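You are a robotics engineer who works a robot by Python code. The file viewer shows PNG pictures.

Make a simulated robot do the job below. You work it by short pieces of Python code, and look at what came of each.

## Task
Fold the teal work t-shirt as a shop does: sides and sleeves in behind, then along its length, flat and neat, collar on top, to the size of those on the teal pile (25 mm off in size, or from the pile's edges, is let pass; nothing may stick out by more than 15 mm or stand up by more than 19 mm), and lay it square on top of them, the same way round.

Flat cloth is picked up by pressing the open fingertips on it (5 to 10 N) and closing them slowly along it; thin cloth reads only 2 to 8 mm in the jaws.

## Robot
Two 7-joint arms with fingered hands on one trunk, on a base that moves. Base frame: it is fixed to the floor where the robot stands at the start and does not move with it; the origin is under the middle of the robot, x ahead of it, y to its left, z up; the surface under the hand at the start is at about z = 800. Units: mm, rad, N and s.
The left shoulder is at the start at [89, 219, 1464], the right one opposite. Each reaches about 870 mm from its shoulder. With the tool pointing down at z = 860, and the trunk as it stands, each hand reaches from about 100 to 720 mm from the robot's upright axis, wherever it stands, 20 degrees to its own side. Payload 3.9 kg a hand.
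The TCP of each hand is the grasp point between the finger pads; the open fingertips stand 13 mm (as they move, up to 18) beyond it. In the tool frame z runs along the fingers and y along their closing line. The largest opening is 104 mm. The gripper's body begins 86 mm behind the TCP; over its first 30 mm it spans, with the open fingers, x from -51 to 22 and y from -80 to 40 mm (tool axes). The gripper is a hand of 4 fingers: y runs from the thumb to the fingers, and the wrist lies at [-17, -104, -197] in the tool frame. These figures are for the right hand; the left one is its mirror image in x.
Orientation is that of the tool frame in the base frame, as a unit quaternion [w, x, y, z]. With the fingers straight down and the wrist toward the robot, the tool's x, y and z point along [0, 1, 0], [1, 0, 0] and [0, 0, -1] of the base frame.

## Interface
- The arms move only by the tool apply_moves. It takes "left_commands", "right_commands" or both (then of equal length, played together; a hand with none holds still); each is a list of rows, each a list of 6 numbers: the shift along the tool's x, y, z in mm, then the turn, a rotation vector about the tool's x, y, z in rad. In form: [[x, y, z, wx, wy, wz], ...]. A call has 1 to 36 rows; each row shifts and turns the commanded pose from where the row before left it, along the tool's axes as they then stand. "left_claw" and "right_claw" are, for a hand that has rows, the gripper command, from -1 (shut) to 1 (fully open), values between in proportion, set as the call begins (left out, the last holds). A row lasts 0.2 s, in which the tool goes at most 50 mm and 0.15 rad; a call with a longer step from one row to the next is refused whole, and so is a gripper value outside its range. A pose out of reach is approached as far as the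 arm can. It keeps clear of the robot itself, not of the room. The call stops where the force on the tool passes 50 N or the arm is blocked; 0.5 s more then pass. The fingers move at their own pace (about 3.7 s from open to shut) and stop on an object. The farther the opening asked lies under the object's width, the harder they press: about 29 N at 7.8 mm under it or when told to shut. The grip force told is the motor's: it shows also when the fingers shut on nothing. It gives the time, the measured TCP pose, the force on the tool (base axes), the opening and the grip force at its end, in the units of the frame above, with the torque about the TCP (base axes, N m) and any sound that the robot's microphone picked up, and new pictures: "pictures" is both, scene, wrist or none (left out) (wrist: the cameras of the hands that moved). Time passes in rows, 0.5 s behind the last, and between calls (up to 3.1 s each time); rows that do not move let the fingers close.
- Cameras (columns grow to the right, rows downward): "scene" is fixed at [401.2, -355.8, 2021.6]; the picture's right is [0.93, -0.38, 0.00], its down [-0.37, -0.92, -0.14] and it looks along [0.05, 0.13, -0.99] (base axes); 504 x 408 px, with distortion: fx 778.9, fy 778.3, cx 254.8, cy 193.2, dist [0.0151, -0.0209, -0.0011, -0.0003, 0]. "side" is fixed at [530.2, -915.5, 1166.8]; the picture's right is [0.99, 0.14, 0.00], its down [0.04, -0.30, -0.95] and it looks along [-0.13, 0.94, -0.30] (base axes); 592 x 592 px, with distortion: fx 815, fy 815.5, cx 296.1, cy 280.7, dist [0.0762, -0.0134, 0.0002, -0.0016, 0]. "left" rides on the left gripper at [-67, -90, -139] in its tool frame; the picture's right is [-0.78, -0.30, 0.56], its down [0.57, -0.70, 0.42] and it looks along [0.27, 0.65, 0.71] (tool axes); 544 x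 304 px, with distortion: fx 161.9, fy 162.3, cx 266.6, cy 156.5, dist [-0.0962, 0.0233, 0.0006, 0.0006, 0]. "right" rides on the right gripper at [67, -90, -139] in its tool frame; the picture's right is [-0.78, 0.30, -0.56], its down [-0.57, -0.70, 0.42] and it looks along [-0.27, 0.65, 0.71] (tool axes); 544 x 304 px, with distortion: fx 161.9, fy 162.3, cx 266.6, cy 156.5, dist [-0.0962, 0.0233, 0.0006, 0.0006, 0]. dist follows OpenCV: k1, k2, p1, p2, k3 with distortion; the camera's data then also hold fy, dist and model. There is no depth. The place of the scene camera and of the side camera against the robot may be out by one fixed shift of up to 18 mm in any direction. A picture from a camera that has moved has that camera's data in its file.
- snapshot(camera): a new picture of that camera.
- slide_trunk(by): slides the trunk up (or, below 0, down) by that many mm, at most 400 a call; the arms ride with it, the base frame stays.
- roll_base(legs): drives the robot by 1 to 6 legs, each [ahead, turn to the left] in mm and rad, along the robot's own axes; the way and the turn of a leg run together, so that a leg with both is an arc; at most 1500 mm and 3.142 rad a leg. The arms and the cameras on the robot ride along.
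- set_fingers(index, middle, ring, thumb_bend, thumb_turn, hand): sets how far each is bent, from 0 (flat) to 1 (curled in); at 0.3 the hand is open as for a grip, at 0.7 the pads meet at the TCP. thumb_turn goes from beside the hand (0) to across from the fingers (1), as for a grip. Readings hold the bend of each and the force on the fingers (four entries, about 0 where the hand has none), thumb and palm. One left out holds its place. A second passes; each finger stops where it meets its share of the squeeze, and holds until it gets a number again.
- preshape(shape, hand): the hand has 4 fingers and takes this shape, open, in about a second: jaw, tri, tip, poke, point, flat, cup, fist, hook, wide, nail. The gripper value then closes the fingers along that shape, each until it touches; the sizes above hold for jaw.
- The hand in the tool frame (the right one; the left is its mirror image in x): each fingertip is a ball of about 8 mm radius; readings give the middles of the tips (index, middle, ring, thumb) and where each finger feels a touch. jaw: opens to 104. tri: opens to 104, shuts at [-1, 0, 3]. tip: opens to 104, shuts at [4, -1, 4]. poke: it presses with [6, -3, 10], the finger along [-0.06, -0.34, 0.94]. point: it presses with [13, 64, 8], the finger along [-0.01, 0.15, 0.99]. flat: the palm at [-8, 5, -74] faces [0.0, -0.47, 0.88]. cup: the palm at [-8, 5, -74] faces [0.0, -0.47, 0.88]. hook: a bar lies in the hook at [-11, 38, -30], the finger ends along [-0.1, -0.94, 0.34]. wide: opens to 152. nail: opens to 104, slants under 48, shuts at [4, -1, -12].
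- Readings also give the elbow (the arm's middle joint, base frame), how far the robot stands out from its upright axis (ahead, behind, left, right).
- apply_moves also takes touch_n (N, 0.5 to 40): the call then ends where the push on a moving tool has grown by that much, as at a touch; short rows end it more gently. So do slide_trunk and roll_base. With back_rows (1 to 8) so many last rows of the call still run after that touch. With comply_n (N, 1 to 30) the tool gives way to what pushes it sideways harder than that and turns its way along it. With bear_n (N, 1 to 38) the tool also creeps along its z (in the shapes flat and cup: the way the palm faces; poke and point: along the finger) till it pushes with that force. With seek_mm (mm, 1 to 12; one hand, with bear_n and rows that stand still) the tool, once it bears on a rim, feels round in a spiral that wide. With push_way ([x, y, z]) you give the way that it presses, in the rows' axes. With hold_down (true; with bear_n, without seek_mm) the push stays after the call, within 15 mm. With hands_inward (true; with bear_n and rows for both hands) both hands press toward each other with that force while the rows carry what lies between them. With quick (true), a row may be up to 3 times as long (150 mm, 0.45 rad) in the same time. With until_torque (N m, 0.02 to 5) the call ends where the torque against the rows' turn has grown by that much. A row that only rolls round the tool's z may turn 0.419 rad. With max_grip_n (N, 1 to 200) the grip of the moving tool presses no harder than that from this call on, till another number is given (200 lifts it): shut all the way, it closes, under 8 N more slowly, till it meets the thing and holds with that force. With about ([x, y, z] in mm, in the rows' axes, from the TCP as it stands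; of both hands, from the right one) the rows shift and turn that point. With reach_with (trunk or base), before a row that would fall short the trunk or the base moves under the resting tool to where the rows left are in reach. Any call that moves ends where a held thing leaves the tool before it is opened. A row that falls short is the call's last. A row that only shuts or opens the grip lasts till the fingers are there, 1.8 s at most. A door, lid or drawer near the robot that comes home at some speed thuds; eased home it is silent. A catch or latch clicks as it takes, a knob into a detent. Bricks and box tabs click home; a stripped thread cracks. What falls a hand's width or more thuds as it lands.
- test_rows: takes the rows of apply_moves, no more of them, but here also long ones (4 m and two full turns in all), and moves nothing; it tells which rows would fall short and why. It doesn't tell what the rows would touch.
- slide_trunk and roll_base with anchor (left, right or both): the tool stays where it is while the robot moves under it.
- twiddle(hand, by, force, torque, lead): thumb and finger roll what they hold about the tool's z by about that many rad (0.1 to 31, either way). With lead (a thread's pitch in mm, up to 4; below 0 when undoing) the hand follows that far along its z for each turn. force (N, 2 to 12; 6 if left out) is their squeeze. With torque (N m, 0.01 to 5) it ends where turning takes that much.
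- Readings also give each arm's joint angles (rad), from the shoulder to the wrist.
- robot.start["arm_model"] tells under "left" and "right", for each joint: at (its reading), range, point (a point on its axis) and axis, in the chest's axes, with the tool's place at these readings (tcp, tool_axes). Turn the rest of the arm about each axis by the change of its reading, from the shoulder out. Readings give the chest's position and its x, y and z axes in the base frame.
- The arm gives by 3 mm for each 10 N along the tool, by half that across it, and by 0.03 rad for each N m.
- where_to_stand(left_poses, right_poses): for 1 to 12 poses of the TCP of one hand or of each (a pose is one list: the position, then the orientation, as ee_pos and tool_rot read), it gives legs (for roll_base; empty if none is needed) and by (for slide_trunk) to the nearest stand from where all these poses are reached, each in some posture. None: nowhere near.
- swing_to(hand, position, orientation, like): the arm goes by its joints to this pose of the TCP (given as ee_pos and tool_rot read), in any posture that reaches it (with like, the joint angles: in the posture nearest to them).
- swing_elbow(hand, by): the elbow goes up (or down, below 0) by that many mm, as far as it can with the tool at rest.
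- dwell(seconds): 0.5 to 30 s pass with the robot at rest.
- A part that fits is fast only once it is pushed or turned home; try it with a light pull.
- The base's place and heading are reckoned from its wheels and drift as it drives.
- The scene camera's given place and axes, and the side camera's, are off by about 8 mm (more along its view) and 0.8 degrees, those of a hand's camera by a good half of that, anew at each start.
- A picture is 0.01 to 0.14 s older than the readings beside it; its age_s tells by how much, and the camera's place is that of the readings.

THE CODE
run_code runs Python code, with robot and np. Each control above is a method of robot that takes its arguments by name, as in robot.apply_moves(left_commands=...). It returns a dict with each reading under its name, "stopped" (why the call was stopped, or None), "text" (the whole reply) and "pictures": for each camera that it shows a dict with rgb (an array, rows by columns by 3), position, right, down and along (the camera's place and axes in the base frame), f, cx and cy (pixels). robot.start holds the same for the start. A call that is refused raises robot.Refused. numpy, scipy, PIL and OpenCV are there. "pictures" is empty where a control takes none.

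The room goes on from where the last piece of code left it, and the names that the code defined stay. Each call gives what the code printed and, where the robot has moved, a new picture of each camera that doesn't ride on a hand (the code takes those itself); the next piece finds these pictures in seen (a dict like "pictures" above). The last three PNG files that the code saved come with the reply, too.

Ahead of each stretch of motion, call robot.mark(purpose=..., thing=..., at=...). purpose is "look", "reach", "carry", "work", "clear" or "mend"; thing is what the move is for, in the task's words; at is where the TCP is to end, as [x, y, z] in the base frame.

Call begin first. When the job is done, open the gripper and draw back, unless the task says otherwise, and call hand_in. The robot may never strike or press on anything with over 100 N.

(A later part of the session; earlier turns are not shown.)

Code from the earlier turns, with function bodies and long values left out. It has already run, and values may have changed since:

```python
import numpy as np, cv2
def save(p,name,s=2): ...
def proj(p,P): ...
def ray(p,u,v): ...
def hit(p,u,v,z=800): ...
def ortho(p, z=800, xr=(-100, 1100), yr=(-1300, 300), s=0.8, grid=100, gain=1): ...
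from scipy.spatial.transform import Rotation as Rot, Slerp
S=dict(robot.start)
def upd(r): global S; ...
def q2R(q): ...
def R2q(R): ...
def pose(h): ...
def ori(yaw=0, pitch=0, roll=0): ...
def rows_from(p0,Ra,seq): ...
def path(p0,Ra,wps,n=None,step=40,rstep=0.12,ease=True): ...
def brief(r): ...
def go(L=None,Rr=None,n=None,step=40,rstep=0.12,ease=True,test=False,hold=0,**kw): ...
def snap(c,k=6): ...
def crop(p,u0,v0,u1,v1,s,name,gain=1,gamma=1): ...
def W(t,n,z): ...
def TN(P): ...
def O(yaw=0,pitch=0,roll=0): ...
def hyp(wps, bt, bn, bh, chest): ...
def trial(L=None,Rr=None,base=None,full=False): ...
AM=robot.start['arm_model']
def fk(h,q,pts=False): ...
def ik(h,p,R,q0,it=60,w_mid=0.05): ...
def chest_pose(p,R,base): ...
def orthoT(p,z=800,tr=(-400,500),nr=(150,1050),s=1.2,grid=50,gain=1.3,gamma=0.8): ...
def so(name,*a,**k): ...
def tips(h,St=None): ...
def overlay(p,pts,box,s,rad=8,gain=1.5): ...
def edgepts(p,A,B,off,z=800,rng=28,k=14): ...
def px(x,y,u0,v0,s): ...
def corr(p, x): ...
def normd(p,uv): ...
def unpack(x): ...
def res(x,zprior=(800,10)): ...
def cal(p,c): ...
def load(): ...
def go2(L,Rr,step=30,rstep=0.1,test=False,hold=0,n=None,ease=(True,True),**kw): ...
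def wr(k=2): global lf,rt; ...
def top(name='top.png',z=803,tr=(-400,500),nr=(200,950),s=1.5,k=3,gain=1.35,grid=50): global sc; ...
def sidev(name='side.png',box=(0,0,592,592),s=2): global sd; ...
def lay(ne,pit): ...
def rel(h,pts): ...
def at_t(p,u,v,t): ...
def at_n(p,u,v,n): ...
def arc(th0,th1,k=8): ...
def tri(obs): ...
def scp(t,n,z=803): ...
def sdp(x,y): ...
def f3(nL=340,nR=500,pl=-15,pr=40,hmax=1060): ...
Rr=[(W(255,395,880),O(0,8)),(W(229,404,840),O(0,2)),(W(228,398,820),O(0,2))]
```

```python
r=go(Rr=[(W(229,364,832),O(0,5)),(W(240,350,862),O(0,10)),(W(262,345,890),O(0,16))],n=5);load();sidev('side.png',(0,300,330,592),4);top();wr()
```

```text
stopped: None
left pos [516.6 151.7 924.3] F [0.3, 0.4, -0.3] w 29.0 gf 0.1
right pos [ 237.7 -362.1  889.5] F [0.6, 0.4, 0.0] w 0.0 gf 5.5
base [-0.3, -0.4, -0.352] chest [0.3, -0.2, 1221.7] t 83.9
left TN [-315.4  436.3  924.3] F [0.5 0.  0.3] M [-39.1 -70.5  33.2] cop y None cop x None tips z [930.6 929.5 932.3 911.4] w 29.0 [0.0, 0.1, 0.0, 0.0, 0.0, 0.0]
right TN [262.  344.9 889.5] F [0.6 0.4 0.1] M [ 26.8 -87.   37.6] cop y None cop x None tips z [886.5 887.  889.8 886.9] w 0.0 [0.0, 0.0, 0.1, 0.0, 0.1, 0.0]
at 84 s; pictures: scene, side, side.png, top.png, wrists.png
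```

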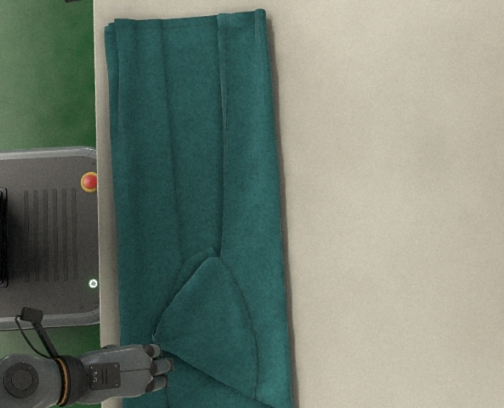

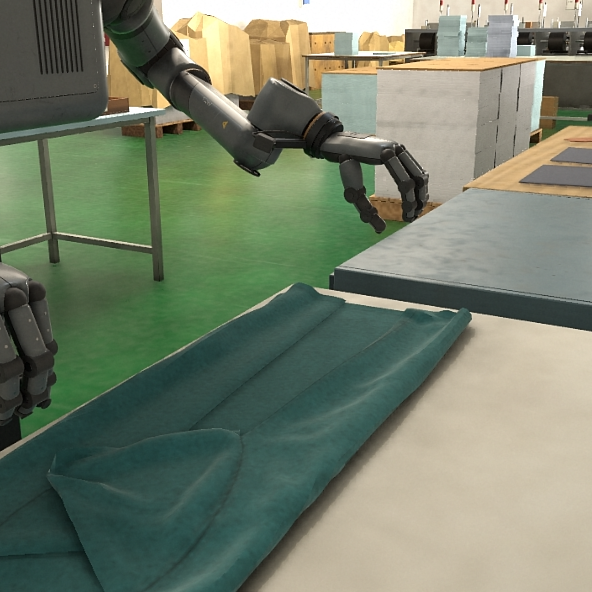

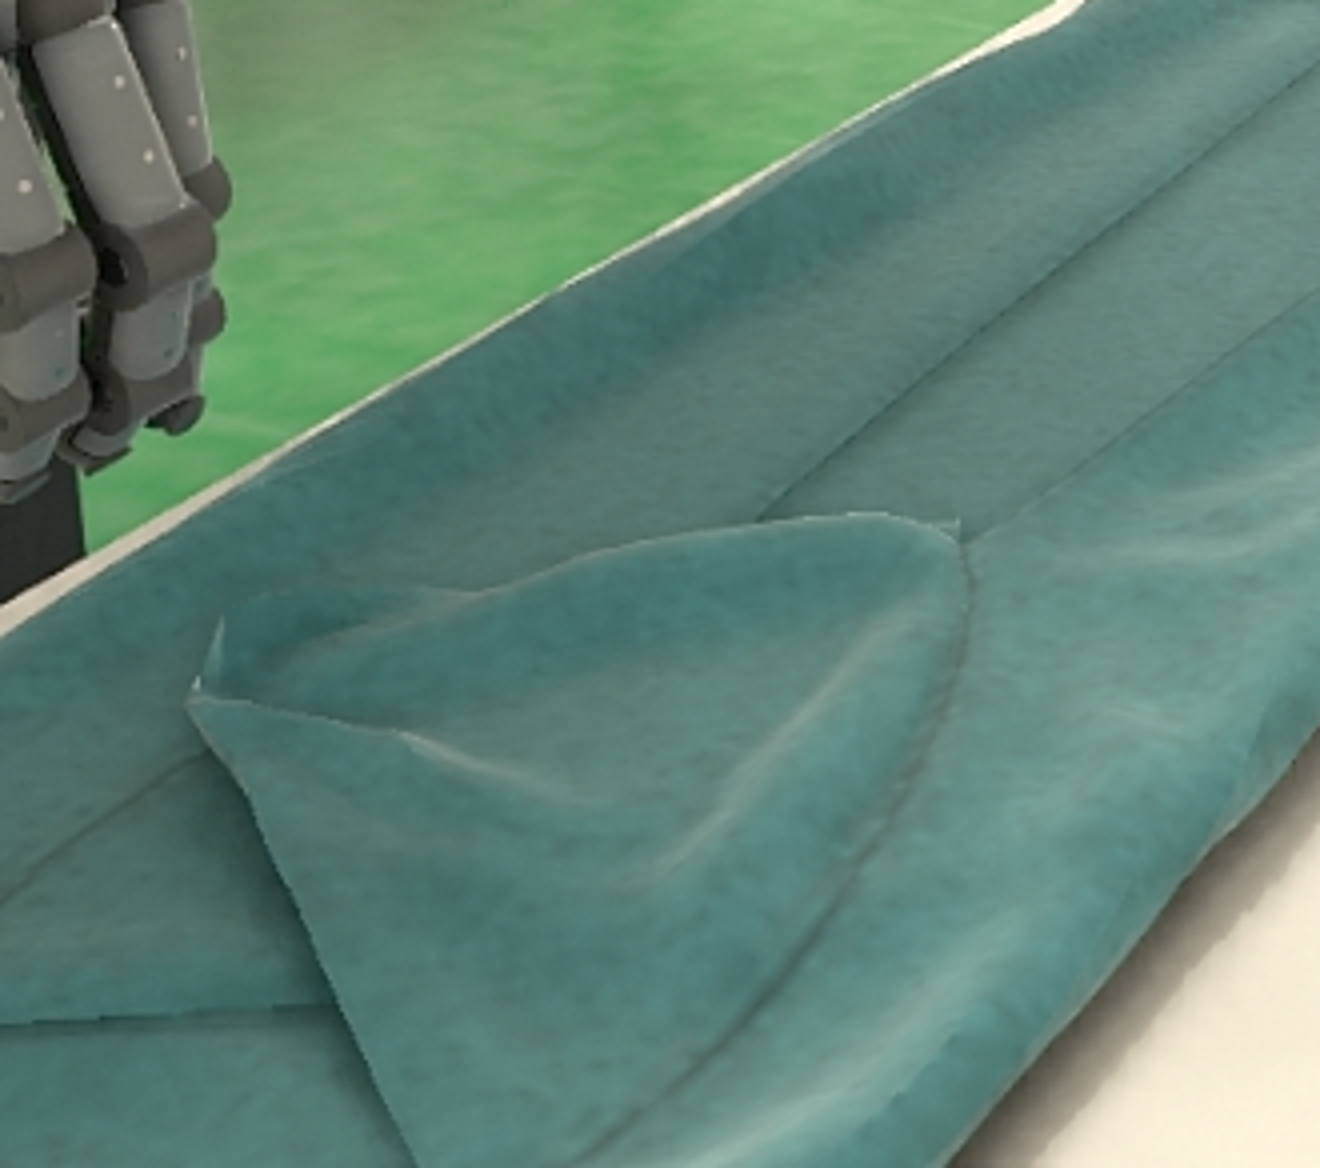

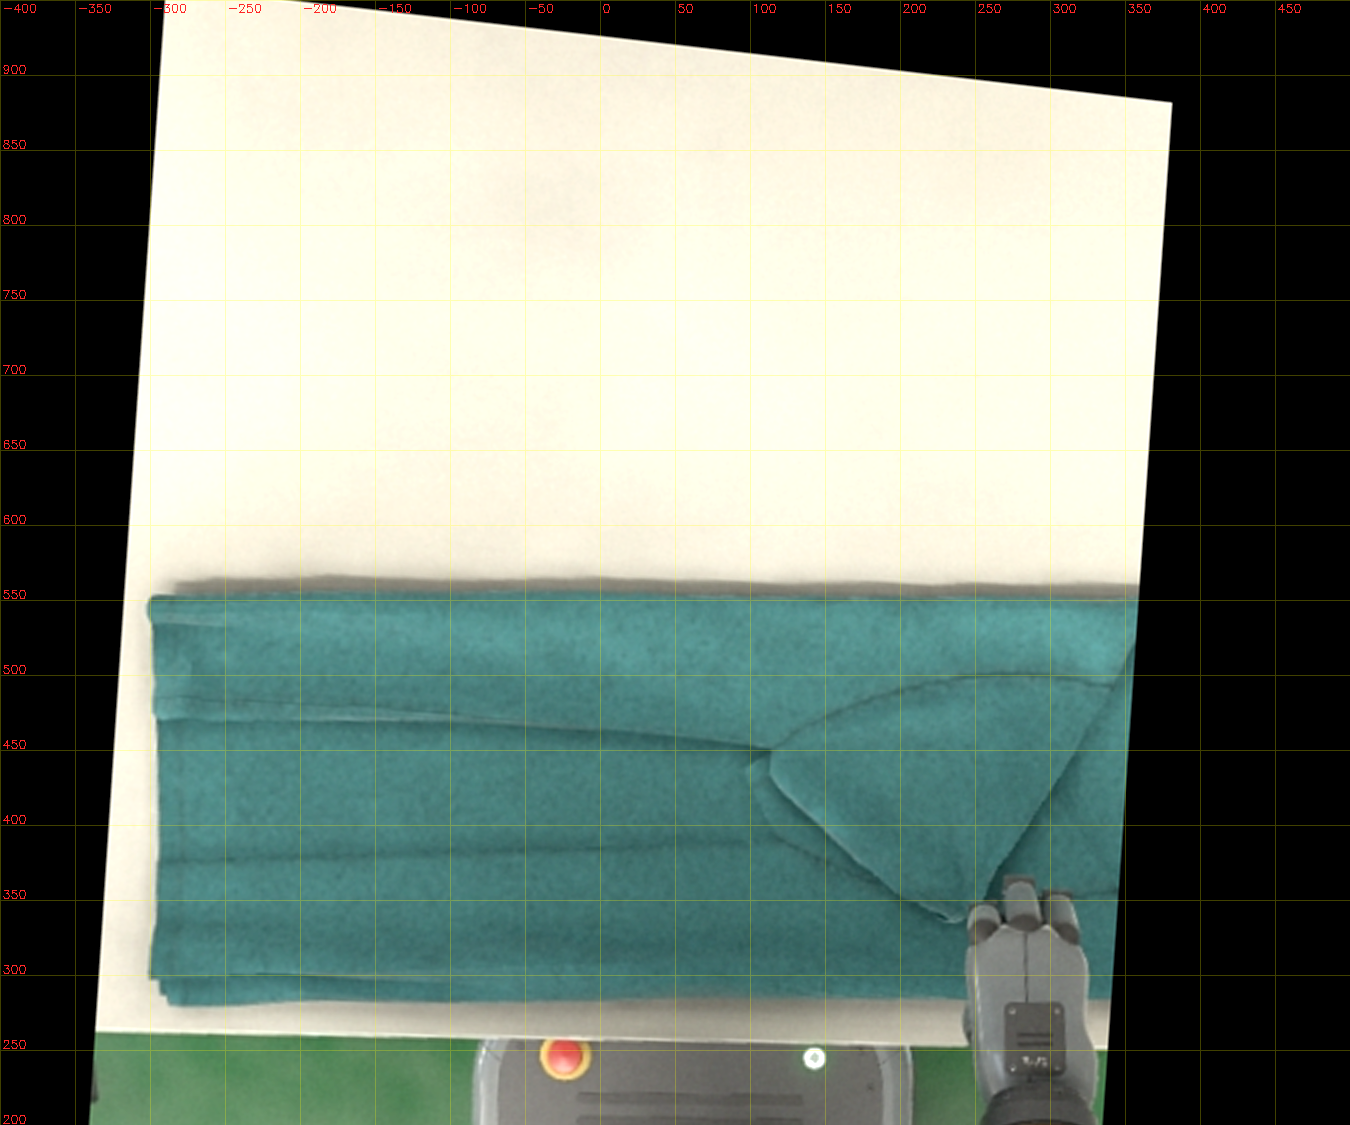

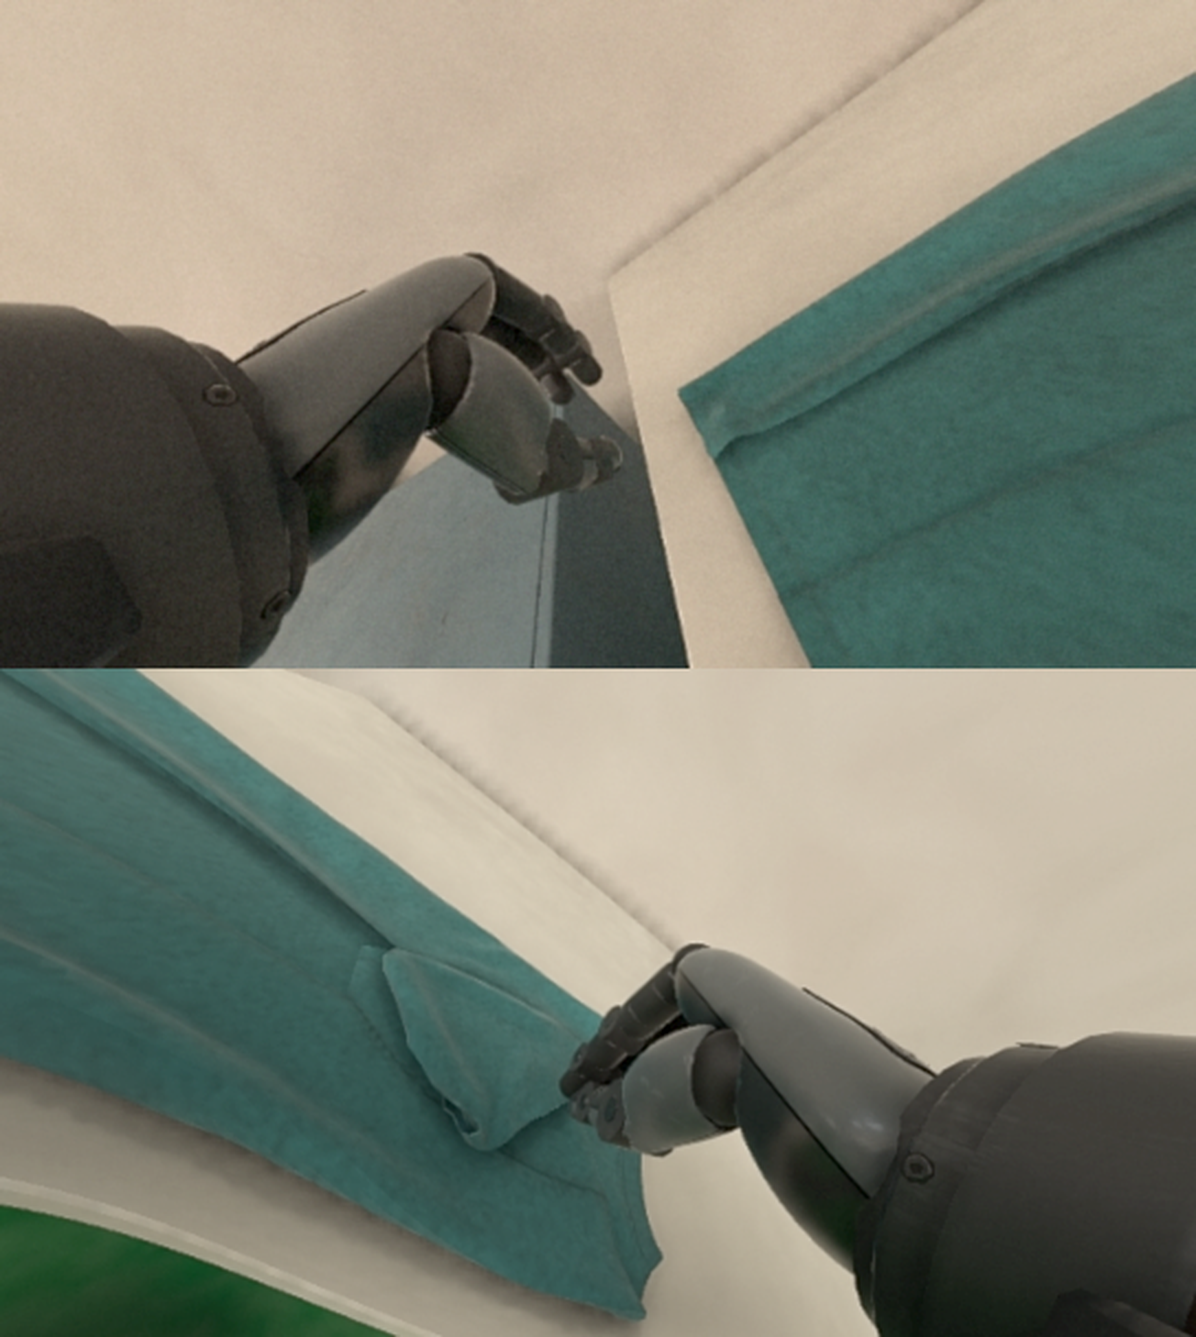

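```python
def f3(yL=-90,yR=90,nL=343,nR=505,te=255,pl=-20,pr=35,hmax=1090,pl0=0):
    ta=te-(hmax-830)
    L=[(W(-310,400,920),O(yL/2,10)),(W(-284,nL,870),O(yL,0)),(W(-284,nL,812),O(yL,0)),(W(-170,nL,950),O(yL,pl0)),(W(ta,nL,hmax),O(yL,pl0/2)),(W((ta+te)/2,nL,(hmax+835)/2),O(yL,pl/2)),(W(te,nL,835),O(yL,pl)),(W(te+35,nL,850),O(yL,pl))]
    Rr=[(W(100,540,910),O(yR/3,5)),(W(-284,nR,870),O(yR,0)),(W(-284,nR,812),O(yR,0)),(W(-170,nR,950),O(yR,pr/4)),(W(ta,nR,hmax),O(yR,pr/2)),(W((ta+te)/2,nR,(hmax+835)/2),O(yR,pr*3/4)),(W(te,nR,835),O(yR,pr)),(W(te+35,nR,850),O(yR,pr))]
    return L,Rr
import re
def short(L,Rr,base=None,tag=''):
    a={}
    for h,w in(('left',L),('right',Rr)):
        if w is None: continue
        if base is not None: w=hyp(w,*base)
        a[h+'_commands']=rows_from(*pose(h),w)
    t=robot.test_rows(**a)['text']
    o=[re.sub(r' \(1 is at the shoulder\)| hand would fall short','',';'.join(l.split(';')[:2])) for l in t.split('\n') if 'fingertips at' not in l]
    print(tag,base,' | '.join(o))
for y in(90,75):
  for b in [None,(0,0,0,1250),(0,0,0,1280),(0,-50,0,1220),(0,-50,0,1250),(0,-90,0,1220)]:
    short(*f3(-y,y),b,y)
```

```text
90 None right: row 1 (row 1: joint 4 at its end; short by 238.0 mm and 0.524 rad
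90 (0, 0, 0, 1250) right: row 3 (row 3: the arm would meet the robot's body; short by 4.0 mm and 0.0 rad
90 (0, 0, 0, 1280) left: row 8 (row 8: the arm would meet the robot's body; short by 13.0 mm and 0.0 rad | right: row 3 (row 3: the arm would meet the robot's body; short by 33.0 mm and 0.0 rad
90 (0, -50, 0, 1220) right: row 2, 3 (row 2: the arm is stretched; short by 6.0 mm and 0.017 rad
90 (0, -50, 0, 1250) left: row 8 (row 8: the arm would meet the robot's body; short by 14.0 mm and 0.0 rad | right: row 2, 3 (row 2: the arm would meet the robot's body; short by 15.0 mm and 0.035 rad
90 (0, -90, 0, 1220) left: row 8 (row 8: the arm would meet the robot's body; short by 7.0 mm and 0.0 rad | right: row 2, 3, 4, 8 (row 2: the arm is stretched; short by 41.0 mm and 0.105 rad
75 None left: row 7, 8 (row 7: the arm would meet the robot's body; short by 125.0 mm and 0.122 rad | right: row 1 (row 1: joint 4 at its end; short by 244.0 mm and 0.454 rad
75 (0, 0, 0, 1250) left: row 7, 8 (row 7: the arm would meet the robot's body; short by 7.0 mm and 0.0 rad
75 (0, 0, 0, 1280) left: row 7, 8 (row 7: the arm would meet the robot's body; short by 7.0 mm and 0.0 rad
75 (0, -50, 0, 1220) right: row 3 (row 3: the arm would meet the robot's body; short by 10.0 mm and 0.0 rad
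75 (0, -50, 0, 1250) right: row 3 (row 3: the arm would meet the robot's body; short by 40.0 mm and 0.0 rad
75 (0, -90, 0, 1220) right: row 2, 3 (row 2: the arm is stretched; short by 17.0 mm and 0.035 rad
at 84 s; pictures: scene, side
```

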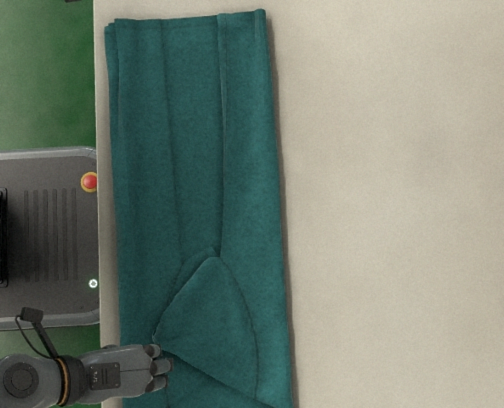

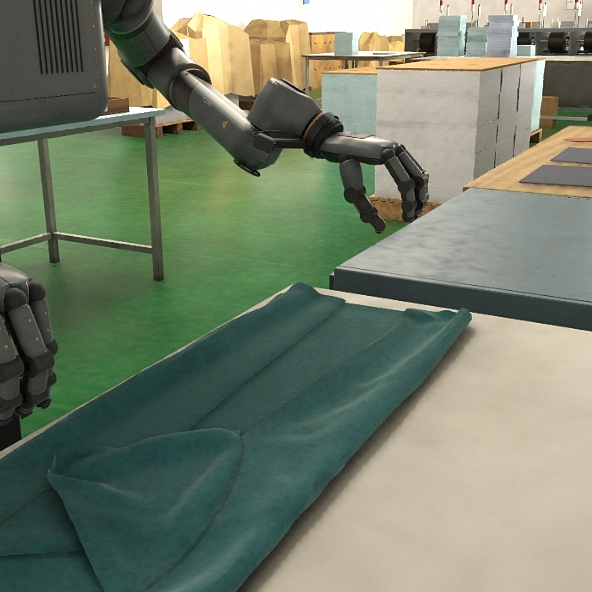

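```python
PL=(-284,343);PR=(-284,505)
L=[(W(-314,425,922),O(-15,20)),(W(-308,395,912),O(-45,12)),(W(-294,360,890),O(-75,5)),(W(*PL,858),O(-90,3)),(W(*PL,826),O(-90,3))]
Rr=[(W(225,450,900),O(8,12)),(W(50,530,910),O(38,5)),(W(-190,520,895),O(72,0)),(W(-280,505,862),O(90,-3.5)),(W(*PR,826),O(90,-3.5))]
t=go2(L,Rr,step=40,rstep=0.12,test=True)['text']
if 'every row' in t:
    robot.mark(purpose='reach',thing='teal work t-shirt, hem',at=[float(x) for x in W(*PR,814)])
    r=go2(L,Rr,step=40,rstep=0.12,left_claw=-0.35,right_claw=-0.35);wr();top();sidev()
    print(S['left_joint angles'],S['right_joint angles'])
```

```text
20 every row is in reach
rows 20 stopped None t 89.2
left TN [-284.2  342.8  826. ] F [-0.  -0.3 -0.1] M [-37.7  13.8  -9.2] cop y None cop x None tips z [822.7 823.5 826.1 822.3] w 33.0 [0.0, 0.0, 0.0, 0.1, 0.0, 0.0]
right TN [-284.2  504.2  826.8] F [0.3 0.2 0.2] M [ 18.4 -37.6  12.2] cop y None cop x None tips z [820.2 821.7 825.1 825.2] w 33.5 [0.0, 0.0, 0.0, 0.0, 0.0, 0.0]
[-1.159, 2.527, 0.056, 2.032, 0.576, 0.613, 0.26] [1.342, -0.195, -1.433, 0.759, 1.628, -0.77, -0.504]
at 89 s; pictures: scene, side, wrists.png, top.png, side.png
```

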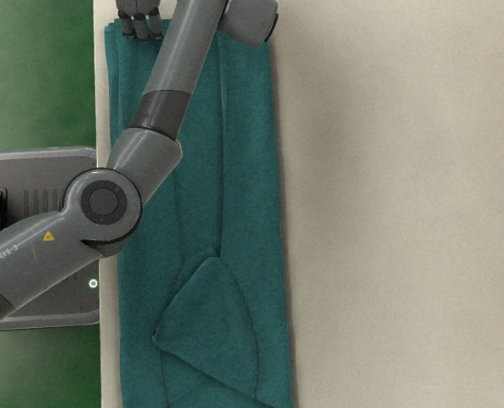

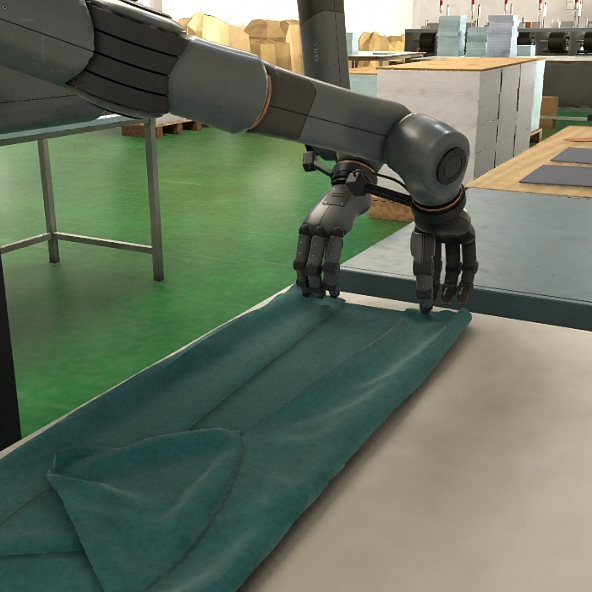

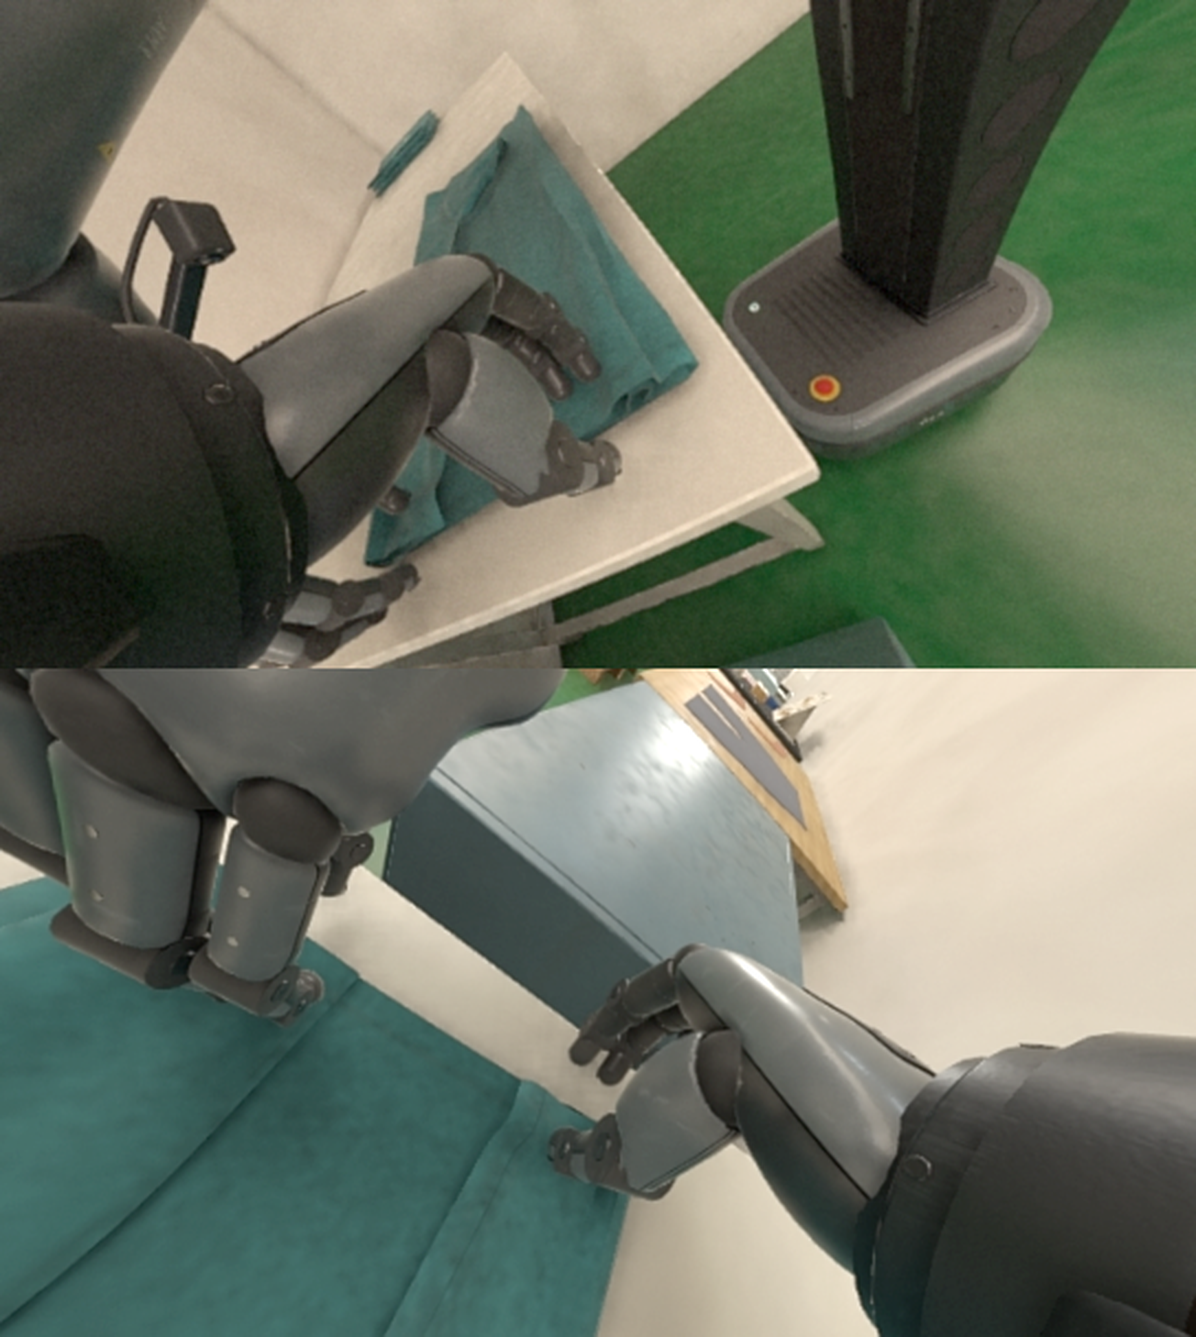

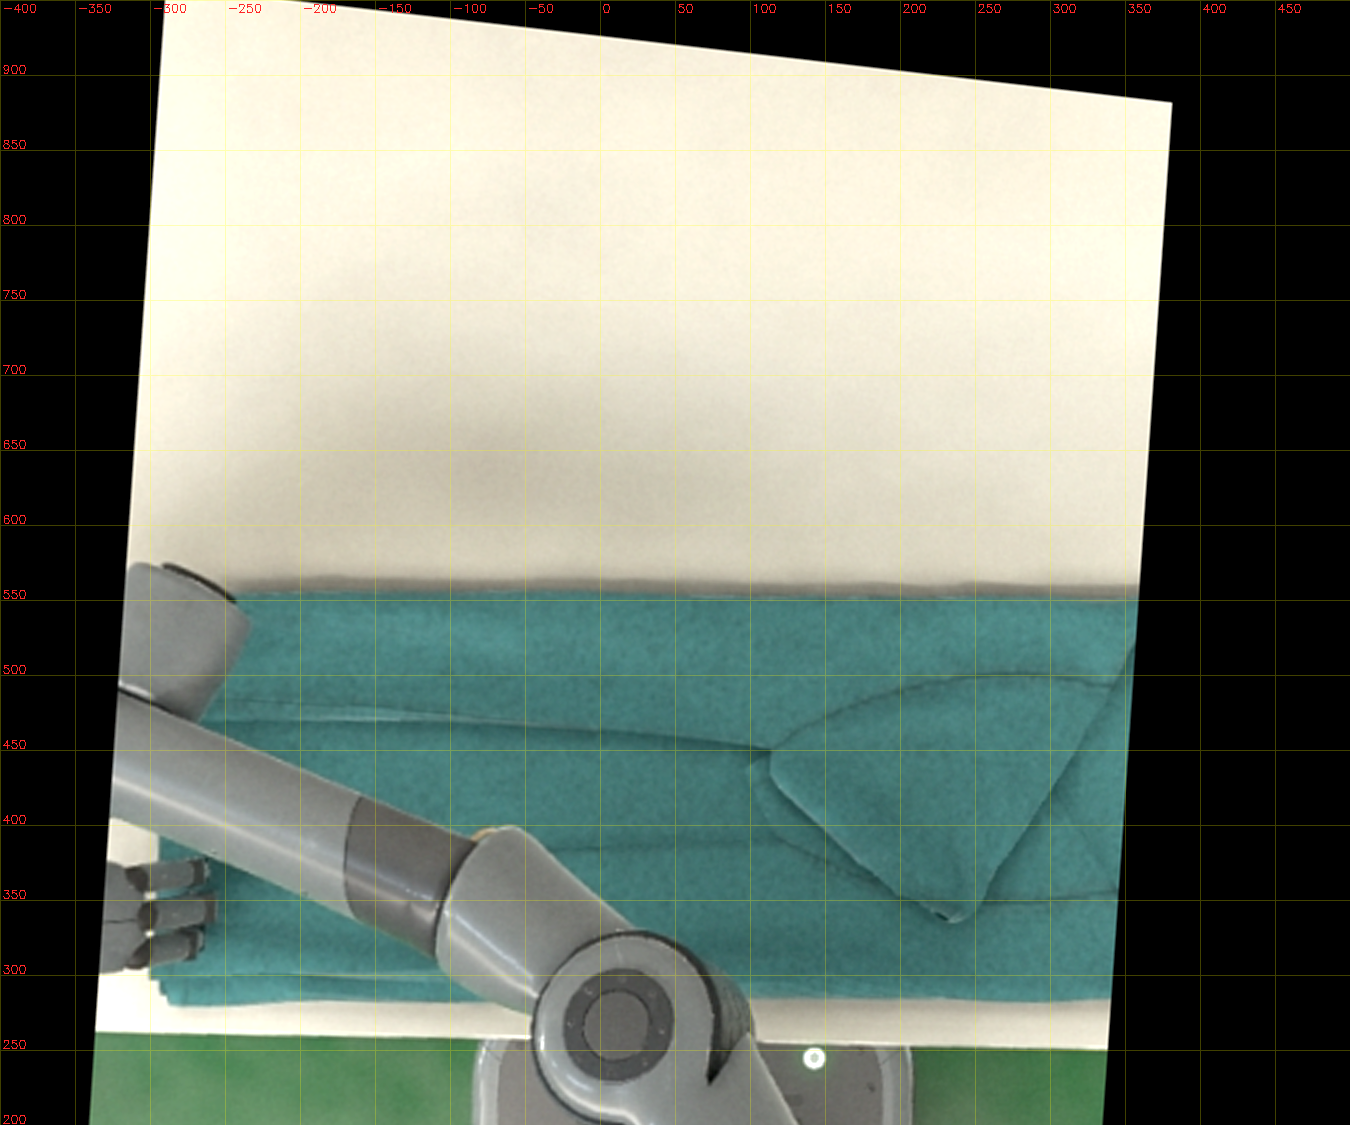

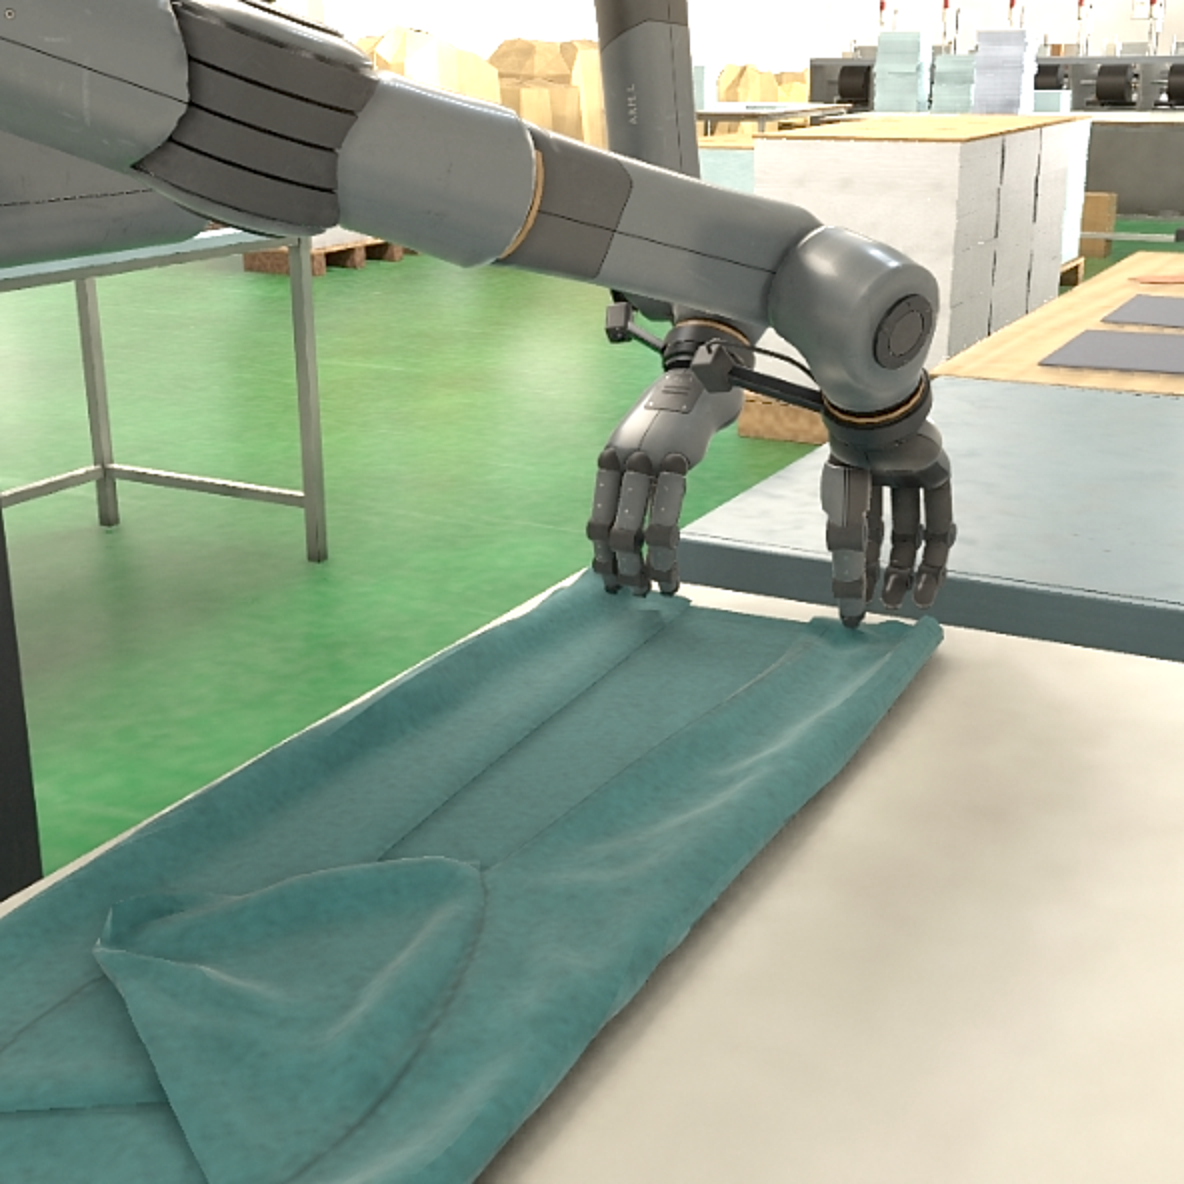

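```python
def fold3(tl=-195,ta=-48,te=258,h=1118,pl=-20,pr=35):
    P=[(-284,812,0),(-262,900,0.08),((tl-262)/2-8,1020,0.2),(tl+10,h-8,0.32),(ta-25,h,0.5),(ta+90,h-92,0.66),(te-70,892,0.9),(te,838,1)]
    L=[(W(t,343,z),O(-90,3+(pl-3)*max(0,2*f-1))) for t,z,f in P]
    Rr=[(W(t,505,z),O(90,-3.5+(pr+3.5)*f)) for t,z,f in P]
    return L,Rr
go2(*fold3(),step=32,test=True)
go2(*fold3(pl=-28,pr=40),step=32,test=True)
go2(*fold3(ta=-25,te=280),step=32,test=True)
```

```text
30 left hand would fall short: row 1, 19, 20, 21, 22, 23, 24, 25, 26, 27, 28, 29, 30 (row 1: joint 1, 2 at its end (1 is at the shoulder); short by 10.0 mm and 0.0 rad; another posture of the arm reaches the last pose; with reach_with the robot looks for a place from which the rows are in reach)
30 left hand would fall short: row 1, 19, 20, 21, 22, 23, 24, 25, 26, 27, 28, 29, 30 (row 1: joint 1, 2 at its end (1 is at the shoulder); short by 10.0 mm and 0.0 rad; the last pose is in reach with the trunk moved by -200.0 mm; with reach_with the robot looks for a place from which the rows are in reach)
31 left hand would fall short: row 1, 20, 21, 22, 23, 24, 25, 26, 27, 28, 29, 30, 31 (row 1: joint 1, 2 at its end (1 is at the shoulder); short by 10.0 mm and 0.0 rad; another posture of the arm reaches the last pose; with reach_with the robot looks for a place from which the rows are in reach)
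at 89 s; pictures: scene, side
```

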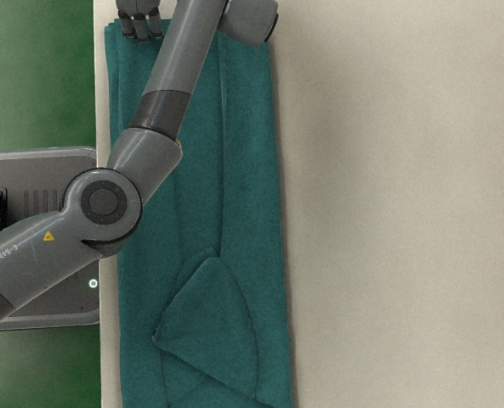

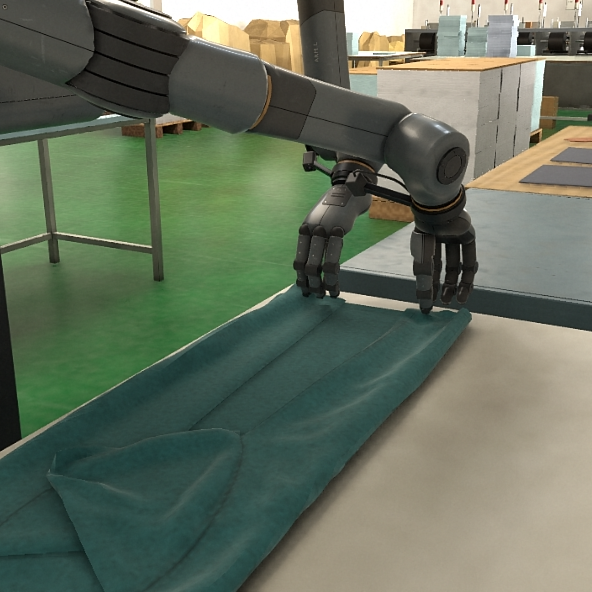

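```python
print(TN(S['left_elbow']),TN(S['right_elbow']))
def family(h,p,R,q0,steps=40,dirn=1,ds=0.08):
    lim=np.array(AM[h]['range']);q=np.array(q0,float);out=[];prev=None
    for k in range(steps):
        for it in range(5):
            pp,Rt,P,A=fk(h,q,True)
            e=np.r_[(p-pp)/300,Rot.from_matrix(R@Rt.T).as_rotvec()];J=np.vstack([np.cross(A,pp-P).T/300,A.T])
            q=q+np.linalg.pinv(J)@e
        nvv=np.linalg.svd(J)[2][-1]
        if prev is None: nvv*=np.sign(np.cross(A[:3],P[3]-P[:3])[:,2]@nvv[:3])*dirn
        elif nvv@prev<0: nvv=-nvv
        prev=nvv;out.append((q.copy(),P[3].copy(),min((q-lim[:,0]).min(),(lim[:,1]-q).min())));q=q+ds*nvv
    return out
base=(0,0,-0.7,1221.5)
np.set_printoptions(precision=2)
p,R=pose('left')
for q,e,m in family('left',*chest_pose(p,R,base),S['left_joint angles'],60,-1)[::4]: print(q,e.round(),round(m,2))
np.set_printoptions(precision=1)
```

```text
[-422.2  230.3 1341.8] [  80.3  324.2 1139.8]
[-1.16  2.53  0.06  2.03  0.58  0.61  0.26] [226. 425. 121.] -0.01
[-1.23  2.41  0.16  1.99  0.36  0.58  0.42] [205. 447. 108.] -0.08
[-1.33  2.32  0.3   1.94  0.16  0.58  0.57] [186. 463.  94.] -0.18
[-1.47  2.25  0.47  1.9  -0.01  0.59  0.69] [171. 474.  82.] -0.32
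[-1.64  2.2   0.66  1.86 -0.15  0.61  0.8 ] [159. 482.  70.] -0.49
[-1.83  2.17  0.88  1.83 -0.27  0.63  0.87] [149. 487.  61.] -0.68
[-2.03  2.15  1.1   1.81 -0.37  0.65  0.94] [140. 490.  52.] -0.88
[-2.23  2.15  1.32  1.79 -0.46  0.67  0.99] [133. 493.  44.] -1.08
[-2.43  2.15  1.54  1.77 -0.54  0.7   1.04] [126. 495.  36.] -1.28
[-2.64  2.16  1.77  1.76 -0.63  0.72  1.09] [118. 497.  27.] -1.49
[-2.83  2.18  1.99  1.75 -0.72  0.76  1.14] [110. 498.  17.] -1.68
[-3.02  2.22  2.22  1.75 -0.82  0.8   1.2 ] [100. 498.   5.] -1.87
[-3.19  2.28  2.44  1.74 -0.94  0.86  1.26] [ 87. 497. -12.] -2.04
[-3.33  2.37  2.64  1.74 -1.08  0.94  1.32] [ 70. 492. -36.] -2.18
[-3.43  2.51  2.83  1.73 -1.23  1.06  1.38] [ 52. 482. -66.] -2.28
at 89 s; pictures: none, as the robot has not moved
```

```python
np.set_printoptions(precision=2)
for q,e,m in family('left',*chest_pose(p,R,base),S['left_joint angles'],90,1)[::5]: print(q,e.round(),round(m,2))
rng=np.random.default_rng(0);lim=np.array(AM['left']['range'])
def sols(h,p,R,base,k=25):
    lim=np.array(AM[h]['range']);out=[]
    for i in range(k):
        q,e,er,P=ik(h,*chest_pose(p,R,base),rng.uniform(lim[:,0],lim[:,1]),70)
        if e<1 and er<0.01 and all(np.abs(q-o[0]).max()>0.4 for o in out): out.append((q,P[3]))
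    return out
for pp,RR in[(W(-284,343,812),O(-90,3)),(W(-185,343,1110),O(-90,3)),(W(258,343,838),O(-90,-20))]:
    print(TN(pp))
    for q,e in sols('left',pp,RR,base): print('  ',q,e.round())
np.set_printoptions(precision=1)
```

```text
[-1.16  2.53  0.06  2.03  0.58  0.61  0.26] [226. 425. 121.] -0.01
[-1.12  2.7  -0.04  2.07  0.85  0.69  0.08] [256. 387. 132.] -0.14
[-1.11  2.92 -0.12  2.1   1.1   0.84 -0.07] [287. 336. 135.] -0.35
[-1.14  3.16 -0.21  2.11  1.32  1.03 -0.15] [314. 275. 122.] -0.6
[-1.2   3.41 -0.3   2.11  1.51  1.25 -0.19] [330. 213.  92.] -0.85
[-1.3   3.65 -0.42  2.1   1.67  1.47 -0.19] [332. 157.  48.] -1.09
[-1.44  3.87 -0.56  2.09  1.84  1.68 -0.15] [320. 115.  -4.] -1.3
[-1.62  4.03 -0.74  2.07  2.01  1.86 -0.08] [299.  89. -55.] -1.47
[-1.83  4.15 -0.95  2.04  2.18  2.    0.  ] [273.  77. -99.] -1.58
[-2.06  4.21 -1.17  2.01  2.36  2.11  0.1 ] [ 246.   76. -136.] -1.65
[-2.29  4.23 -1.4   1.98  2.55  2.19  0.22] [ 219.   82. -167.] -1.67
[-2.52  4.22 -1.62  1.95  2.75  2.24  0.35] [ 192.   94. -193.] -1.65
[-2.72  4.17 -1.83  1.92  2.97  2.26  0.5 ] [ 164.  111. -215.] -1.6
[-2.9   4.09 -2.02  1.88  3.19  2.25  0.67] [ 136.  135. -233.] -1.75
[-3.06  3.98 -2.21  1.84  3.43  2.22  0.84] [ 107.  165. -245.] -1.91
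[-3.19  3.85 -2.38  1.8   3.67  2.14  1.01] [  79.  202. -251.] -2.04
[-3.3   3.68 -2.55  1.77  3.91  2.03  1.16] [  52.  246. -249.] -2.15
[-3.39  3.49 -2.71  1.75  4.14  1.89  1.28] [  31.  296. -236.] -2.24
[-284.  343.  812.]
   [ 1.41 -0.34  2.19  1.83 -1.   -1.91 -2.95] [331.  89. -83.]
   [ 0.08  1.58 -0.86  1.84 -0.82  0.79  1.25] [ 99. 512. -17.]
   [-0.25  1.27 -0.31  1.78 -1.22  1.06  1.45] [ 49. 497. -95.]
   [ 0.05  1.62 -0.65  2.15  2.08 -0.76 -1.43] [ 99. 513.  -3.]
   [-0.28  1.35 -0.23  2.15  1.82 -0.99 -1.32] [ 52. 505. -70.]
[-185.  343. 1110.]
   [-0.23  1.7   0.31  2.19 -0.81  1.2   2.05] [ 84. 510.  41.]
   [ 0.69  2.13 -0.78  2.31 -0.46  1.    1.73] [ 64. 477. 142.]
   [-0.    1.39  0.43  2.49  2.21 -1.39 -0.58] [ 96. 510. -39.]
   [-0.84  1.79  1.16  2.41  2.48 -1.1  -0.85] [ 65. 500.  87.]
[258. 343. 838.]
   [ 1.21 -0.05 -1.48  1.45  1.09 -1.15  0.21] [ 335.  125. -110.]
   [ 1.74 -0.11 -1.93  1.08 -1.09  0.69  2.92] [342.  72.  12.]
   [ 1.41 -0.07 -1.54  1.06 -1.66  0.98  2.98] [345. 104. -63.]
   [ 2.17 -0.29 -2.36  1.26  0.08  0.38  2.31] [288.  11.  84.]
at 89 s; pictures: none, as the robot has not moved
```

```python
np.set_printoptions(precision=2)
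def follow(h,wps,q,base,it=14,sub=4,show=True):
    lim=np.array(AM[h]['range']);prev=wps[0];worst=0
    for w in wps:
        for f in np.linspace(0,1,sub+1)[1:]:
            pp=prev[0]*(1-f)+w[0]*f;RR=Slerp([0,1],Rot.concatenate([prev[1],w[1]]))(f)
            q,e,er,P=ik(h,*chest_pose(pp,RR,base),q,it);worst=max(worst,e)
        prev=w
        if show: print(TN(w[0]).round(),q,round(e,1),P[3].round())
    return worst
for q0 in([0,1.5,-0.55,2.15,2.0,-0.85,-1.4],[0.08,1.58,-0.86,1.84,-0.82,0.79,1.25]):
    follow('left',fold3()[0],np.array(q0),base)
    print()
np.set_printoptions(precision=1)
for z in(870,900):
    print(robot.test_rows(left_commands=rows_from(*pose('left'),[(W(-290,335,z),O(-90,3))]))['text'])
```

```text
[-284.  343.  812.] [-0.17  1.5  -0.38  2.15  1.95 -0.86 -1.36] 0.0 [ 74. 512. -35.]
[-262.  343.  900.] [-0.41  1.58  0.06  2.32  2.03 -0.95 -1.2 ] 0.0 [ 56. 513.   1.]
[-237.  343. 1020.] [-0.37  1.36  0.46  2.45  2.07 -1.31 -0.89] 0.0 [ 40. 509. -46.]
[-185.  343. 1110.] [-0.04  1.45  0.46  2.49  2.24 -1.35 -0.61] 0.0 [ 92. 512. -24.]
[ -73.  343. 1118.] [ 0.69  1.4  -0.25  2.49  2.04 -1.16 -0.24] 34.3 [192. 491.  -5.]
[  42.  343. 1026.] [ 1.02  0.91 -0.98  2.48  1.35 -1.21  0.14] 0.0 [310. 394. -60.]
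[188. 343. 892.] [ 1.22  0.29 -1.43  1.88  1.08 -1.15  0.29] 0.0 [361. 216. -89.]
[258. 343. 838.] [ 1.26 -0.04 -1.51  1.45  1.14 -1.11  0.23] 0.0 [340. 123. -97.]

[-284.  343.  812.] [ 0.12  1.6  -0.91  1.85 -0.8   0.77  1.23] 0.0 [102. 512. -13.]
[-262.  343.  900.] [ 0.14  1.84 -0.82  2.07 -0.67  0.77  1.31] 0.0 [ 97. 507.  59.]
[-237.  343. 1020.] [ 0.34  2.18 -0.8   2.27 -0.39  0.86  1.35] 0.0 [ 73. 471. 152.]
[-185.  343. 1110.] [ 0.59  2.17 -0.69  2.31 -0.41  0.99  1.69] 0.0 [ 63. 471. 152.]
[ -73.  343. 1118.] [ 0.93  1.52 -0.73  2.27 -1.    1.06  2.47] 0.0 [194. 489.  37.]
[  42.  343. 1026.] [ 1.38  1.02 -1.29  2.12 -1.43  0.92  2.91] 0.0 [323. 391.  31.]
[188. 343. 892.] [ 1.32  0.27 -1.4   1.52 -1.79  1.06  2.98] 3.6 [370. 203. -60.]
[258. 343. 838.] [ 1.27 -0.08 -1.4   1.07 -1.85  1.09  2.96] 0.0 [338. 112. -93.]

every row is in reach
left fingertips at the last pose, as now bent (base frame): [[396.0, 141.0, 867.0], [414.0, 134.0, 867.0], [434.0, 127.0, 870.0], [420.0, 184.0, 866.0]]
every row is in reach
left fingertips at the last pose, as now bent (base frame): [[396.0, 141.0, 897.0], [414.0, 134.0, 897.0], [434.0, 127.0, 900.0], [420.0, 185.0, 896.0]]
at 89 s; pictures: scene, side
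```

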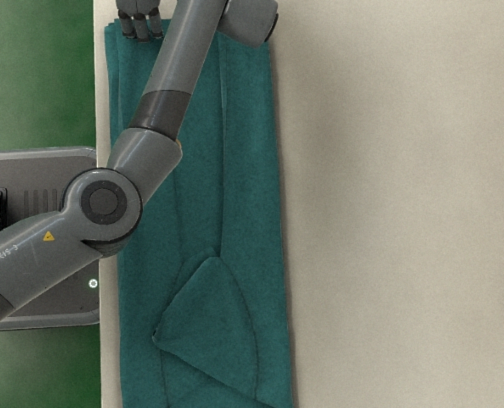

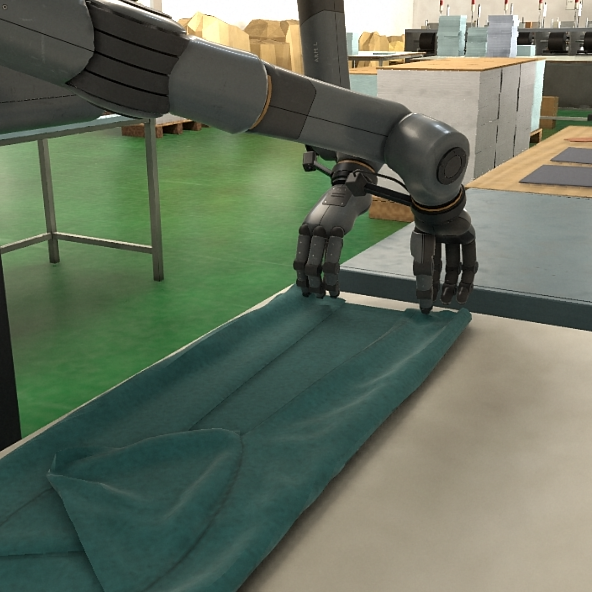

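```python
robot.mark(purpose='mend',thing='left arm posture for folding the t-shirt along its length',at=[float(x) for x in W(-286,340,900)])
r=go(L=[(W(-290,330,905),O(-90,3))],n=3,ease=False)
try:
    r=upd(robot.swing_to(hand='left',position=[float(x) for x in W(-286,340,900)],orientation=R2q(O(-90,3)),like=[-0.15,1.35,-0.2,2.32,1.9,-1.1,-1.15]));brief(r)
except robot.Refused as e: print(e)
print(S['left_joint angles'],TN(S['left_elbow']))
def fold3(tl=-195,ta=-48,te=258,h=1118,pl=-20,pr=35,ro=-12,dy=-6):
    P=[(-284,812,0,0),(-262,900,0.08,0.2),((tl-262)/2-8,1020,0.2,0.6),(tl+10,h-8,0.32,1),(ta-25,h,0.5,1),(ta+90,h-92,0.66,0.7),(te-70,892,0.9,0),(te,838,1,0)]
    L=[(W(t,343,z),O(-90+dy*g,3+(pl-3)*max(0,2*f-1),ro*g)) for t,z,f,g in P]
    Rr=[(W(t,505,z),O(90,-3.5+(pr+3.5)*f)) for t,z,f,g in P]
    return L,Rr
go2(*fold3(),step=36,test=True)
```

```text
stopped: None
left pos [407.6 162.7 905.6] F [0.1, 0.4, -0.1] w 33.0 gf 0.1
right pos [570.   99.4 827.1] F [-0.1, 0.2, 0.1] w 33.5 gf 0.0
base [-0.3, -0.3, -0.352] chest [-0.2, -0.2, 1221.5] t 90.3
stopped: None
left pos [416.  156.4 900.1] F [0.3, 0.3, -0.1] w 33.0 gf 0.0
right pos [569.8  99.8 826.5] F [-0.3, 0.4, 0.1] w 33.5 gf 0.1
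base [-0.3, -0.3, -0.352] chest [0.1, 0.2, 1221.8] t 93.5
[-0.496, 1.475, 0.171, 2.283, 1.998, -1.065, -1.239] [-511.    40.9 1201. ]
29 every row is in reach
at 94 s; pictures: scene, side
```

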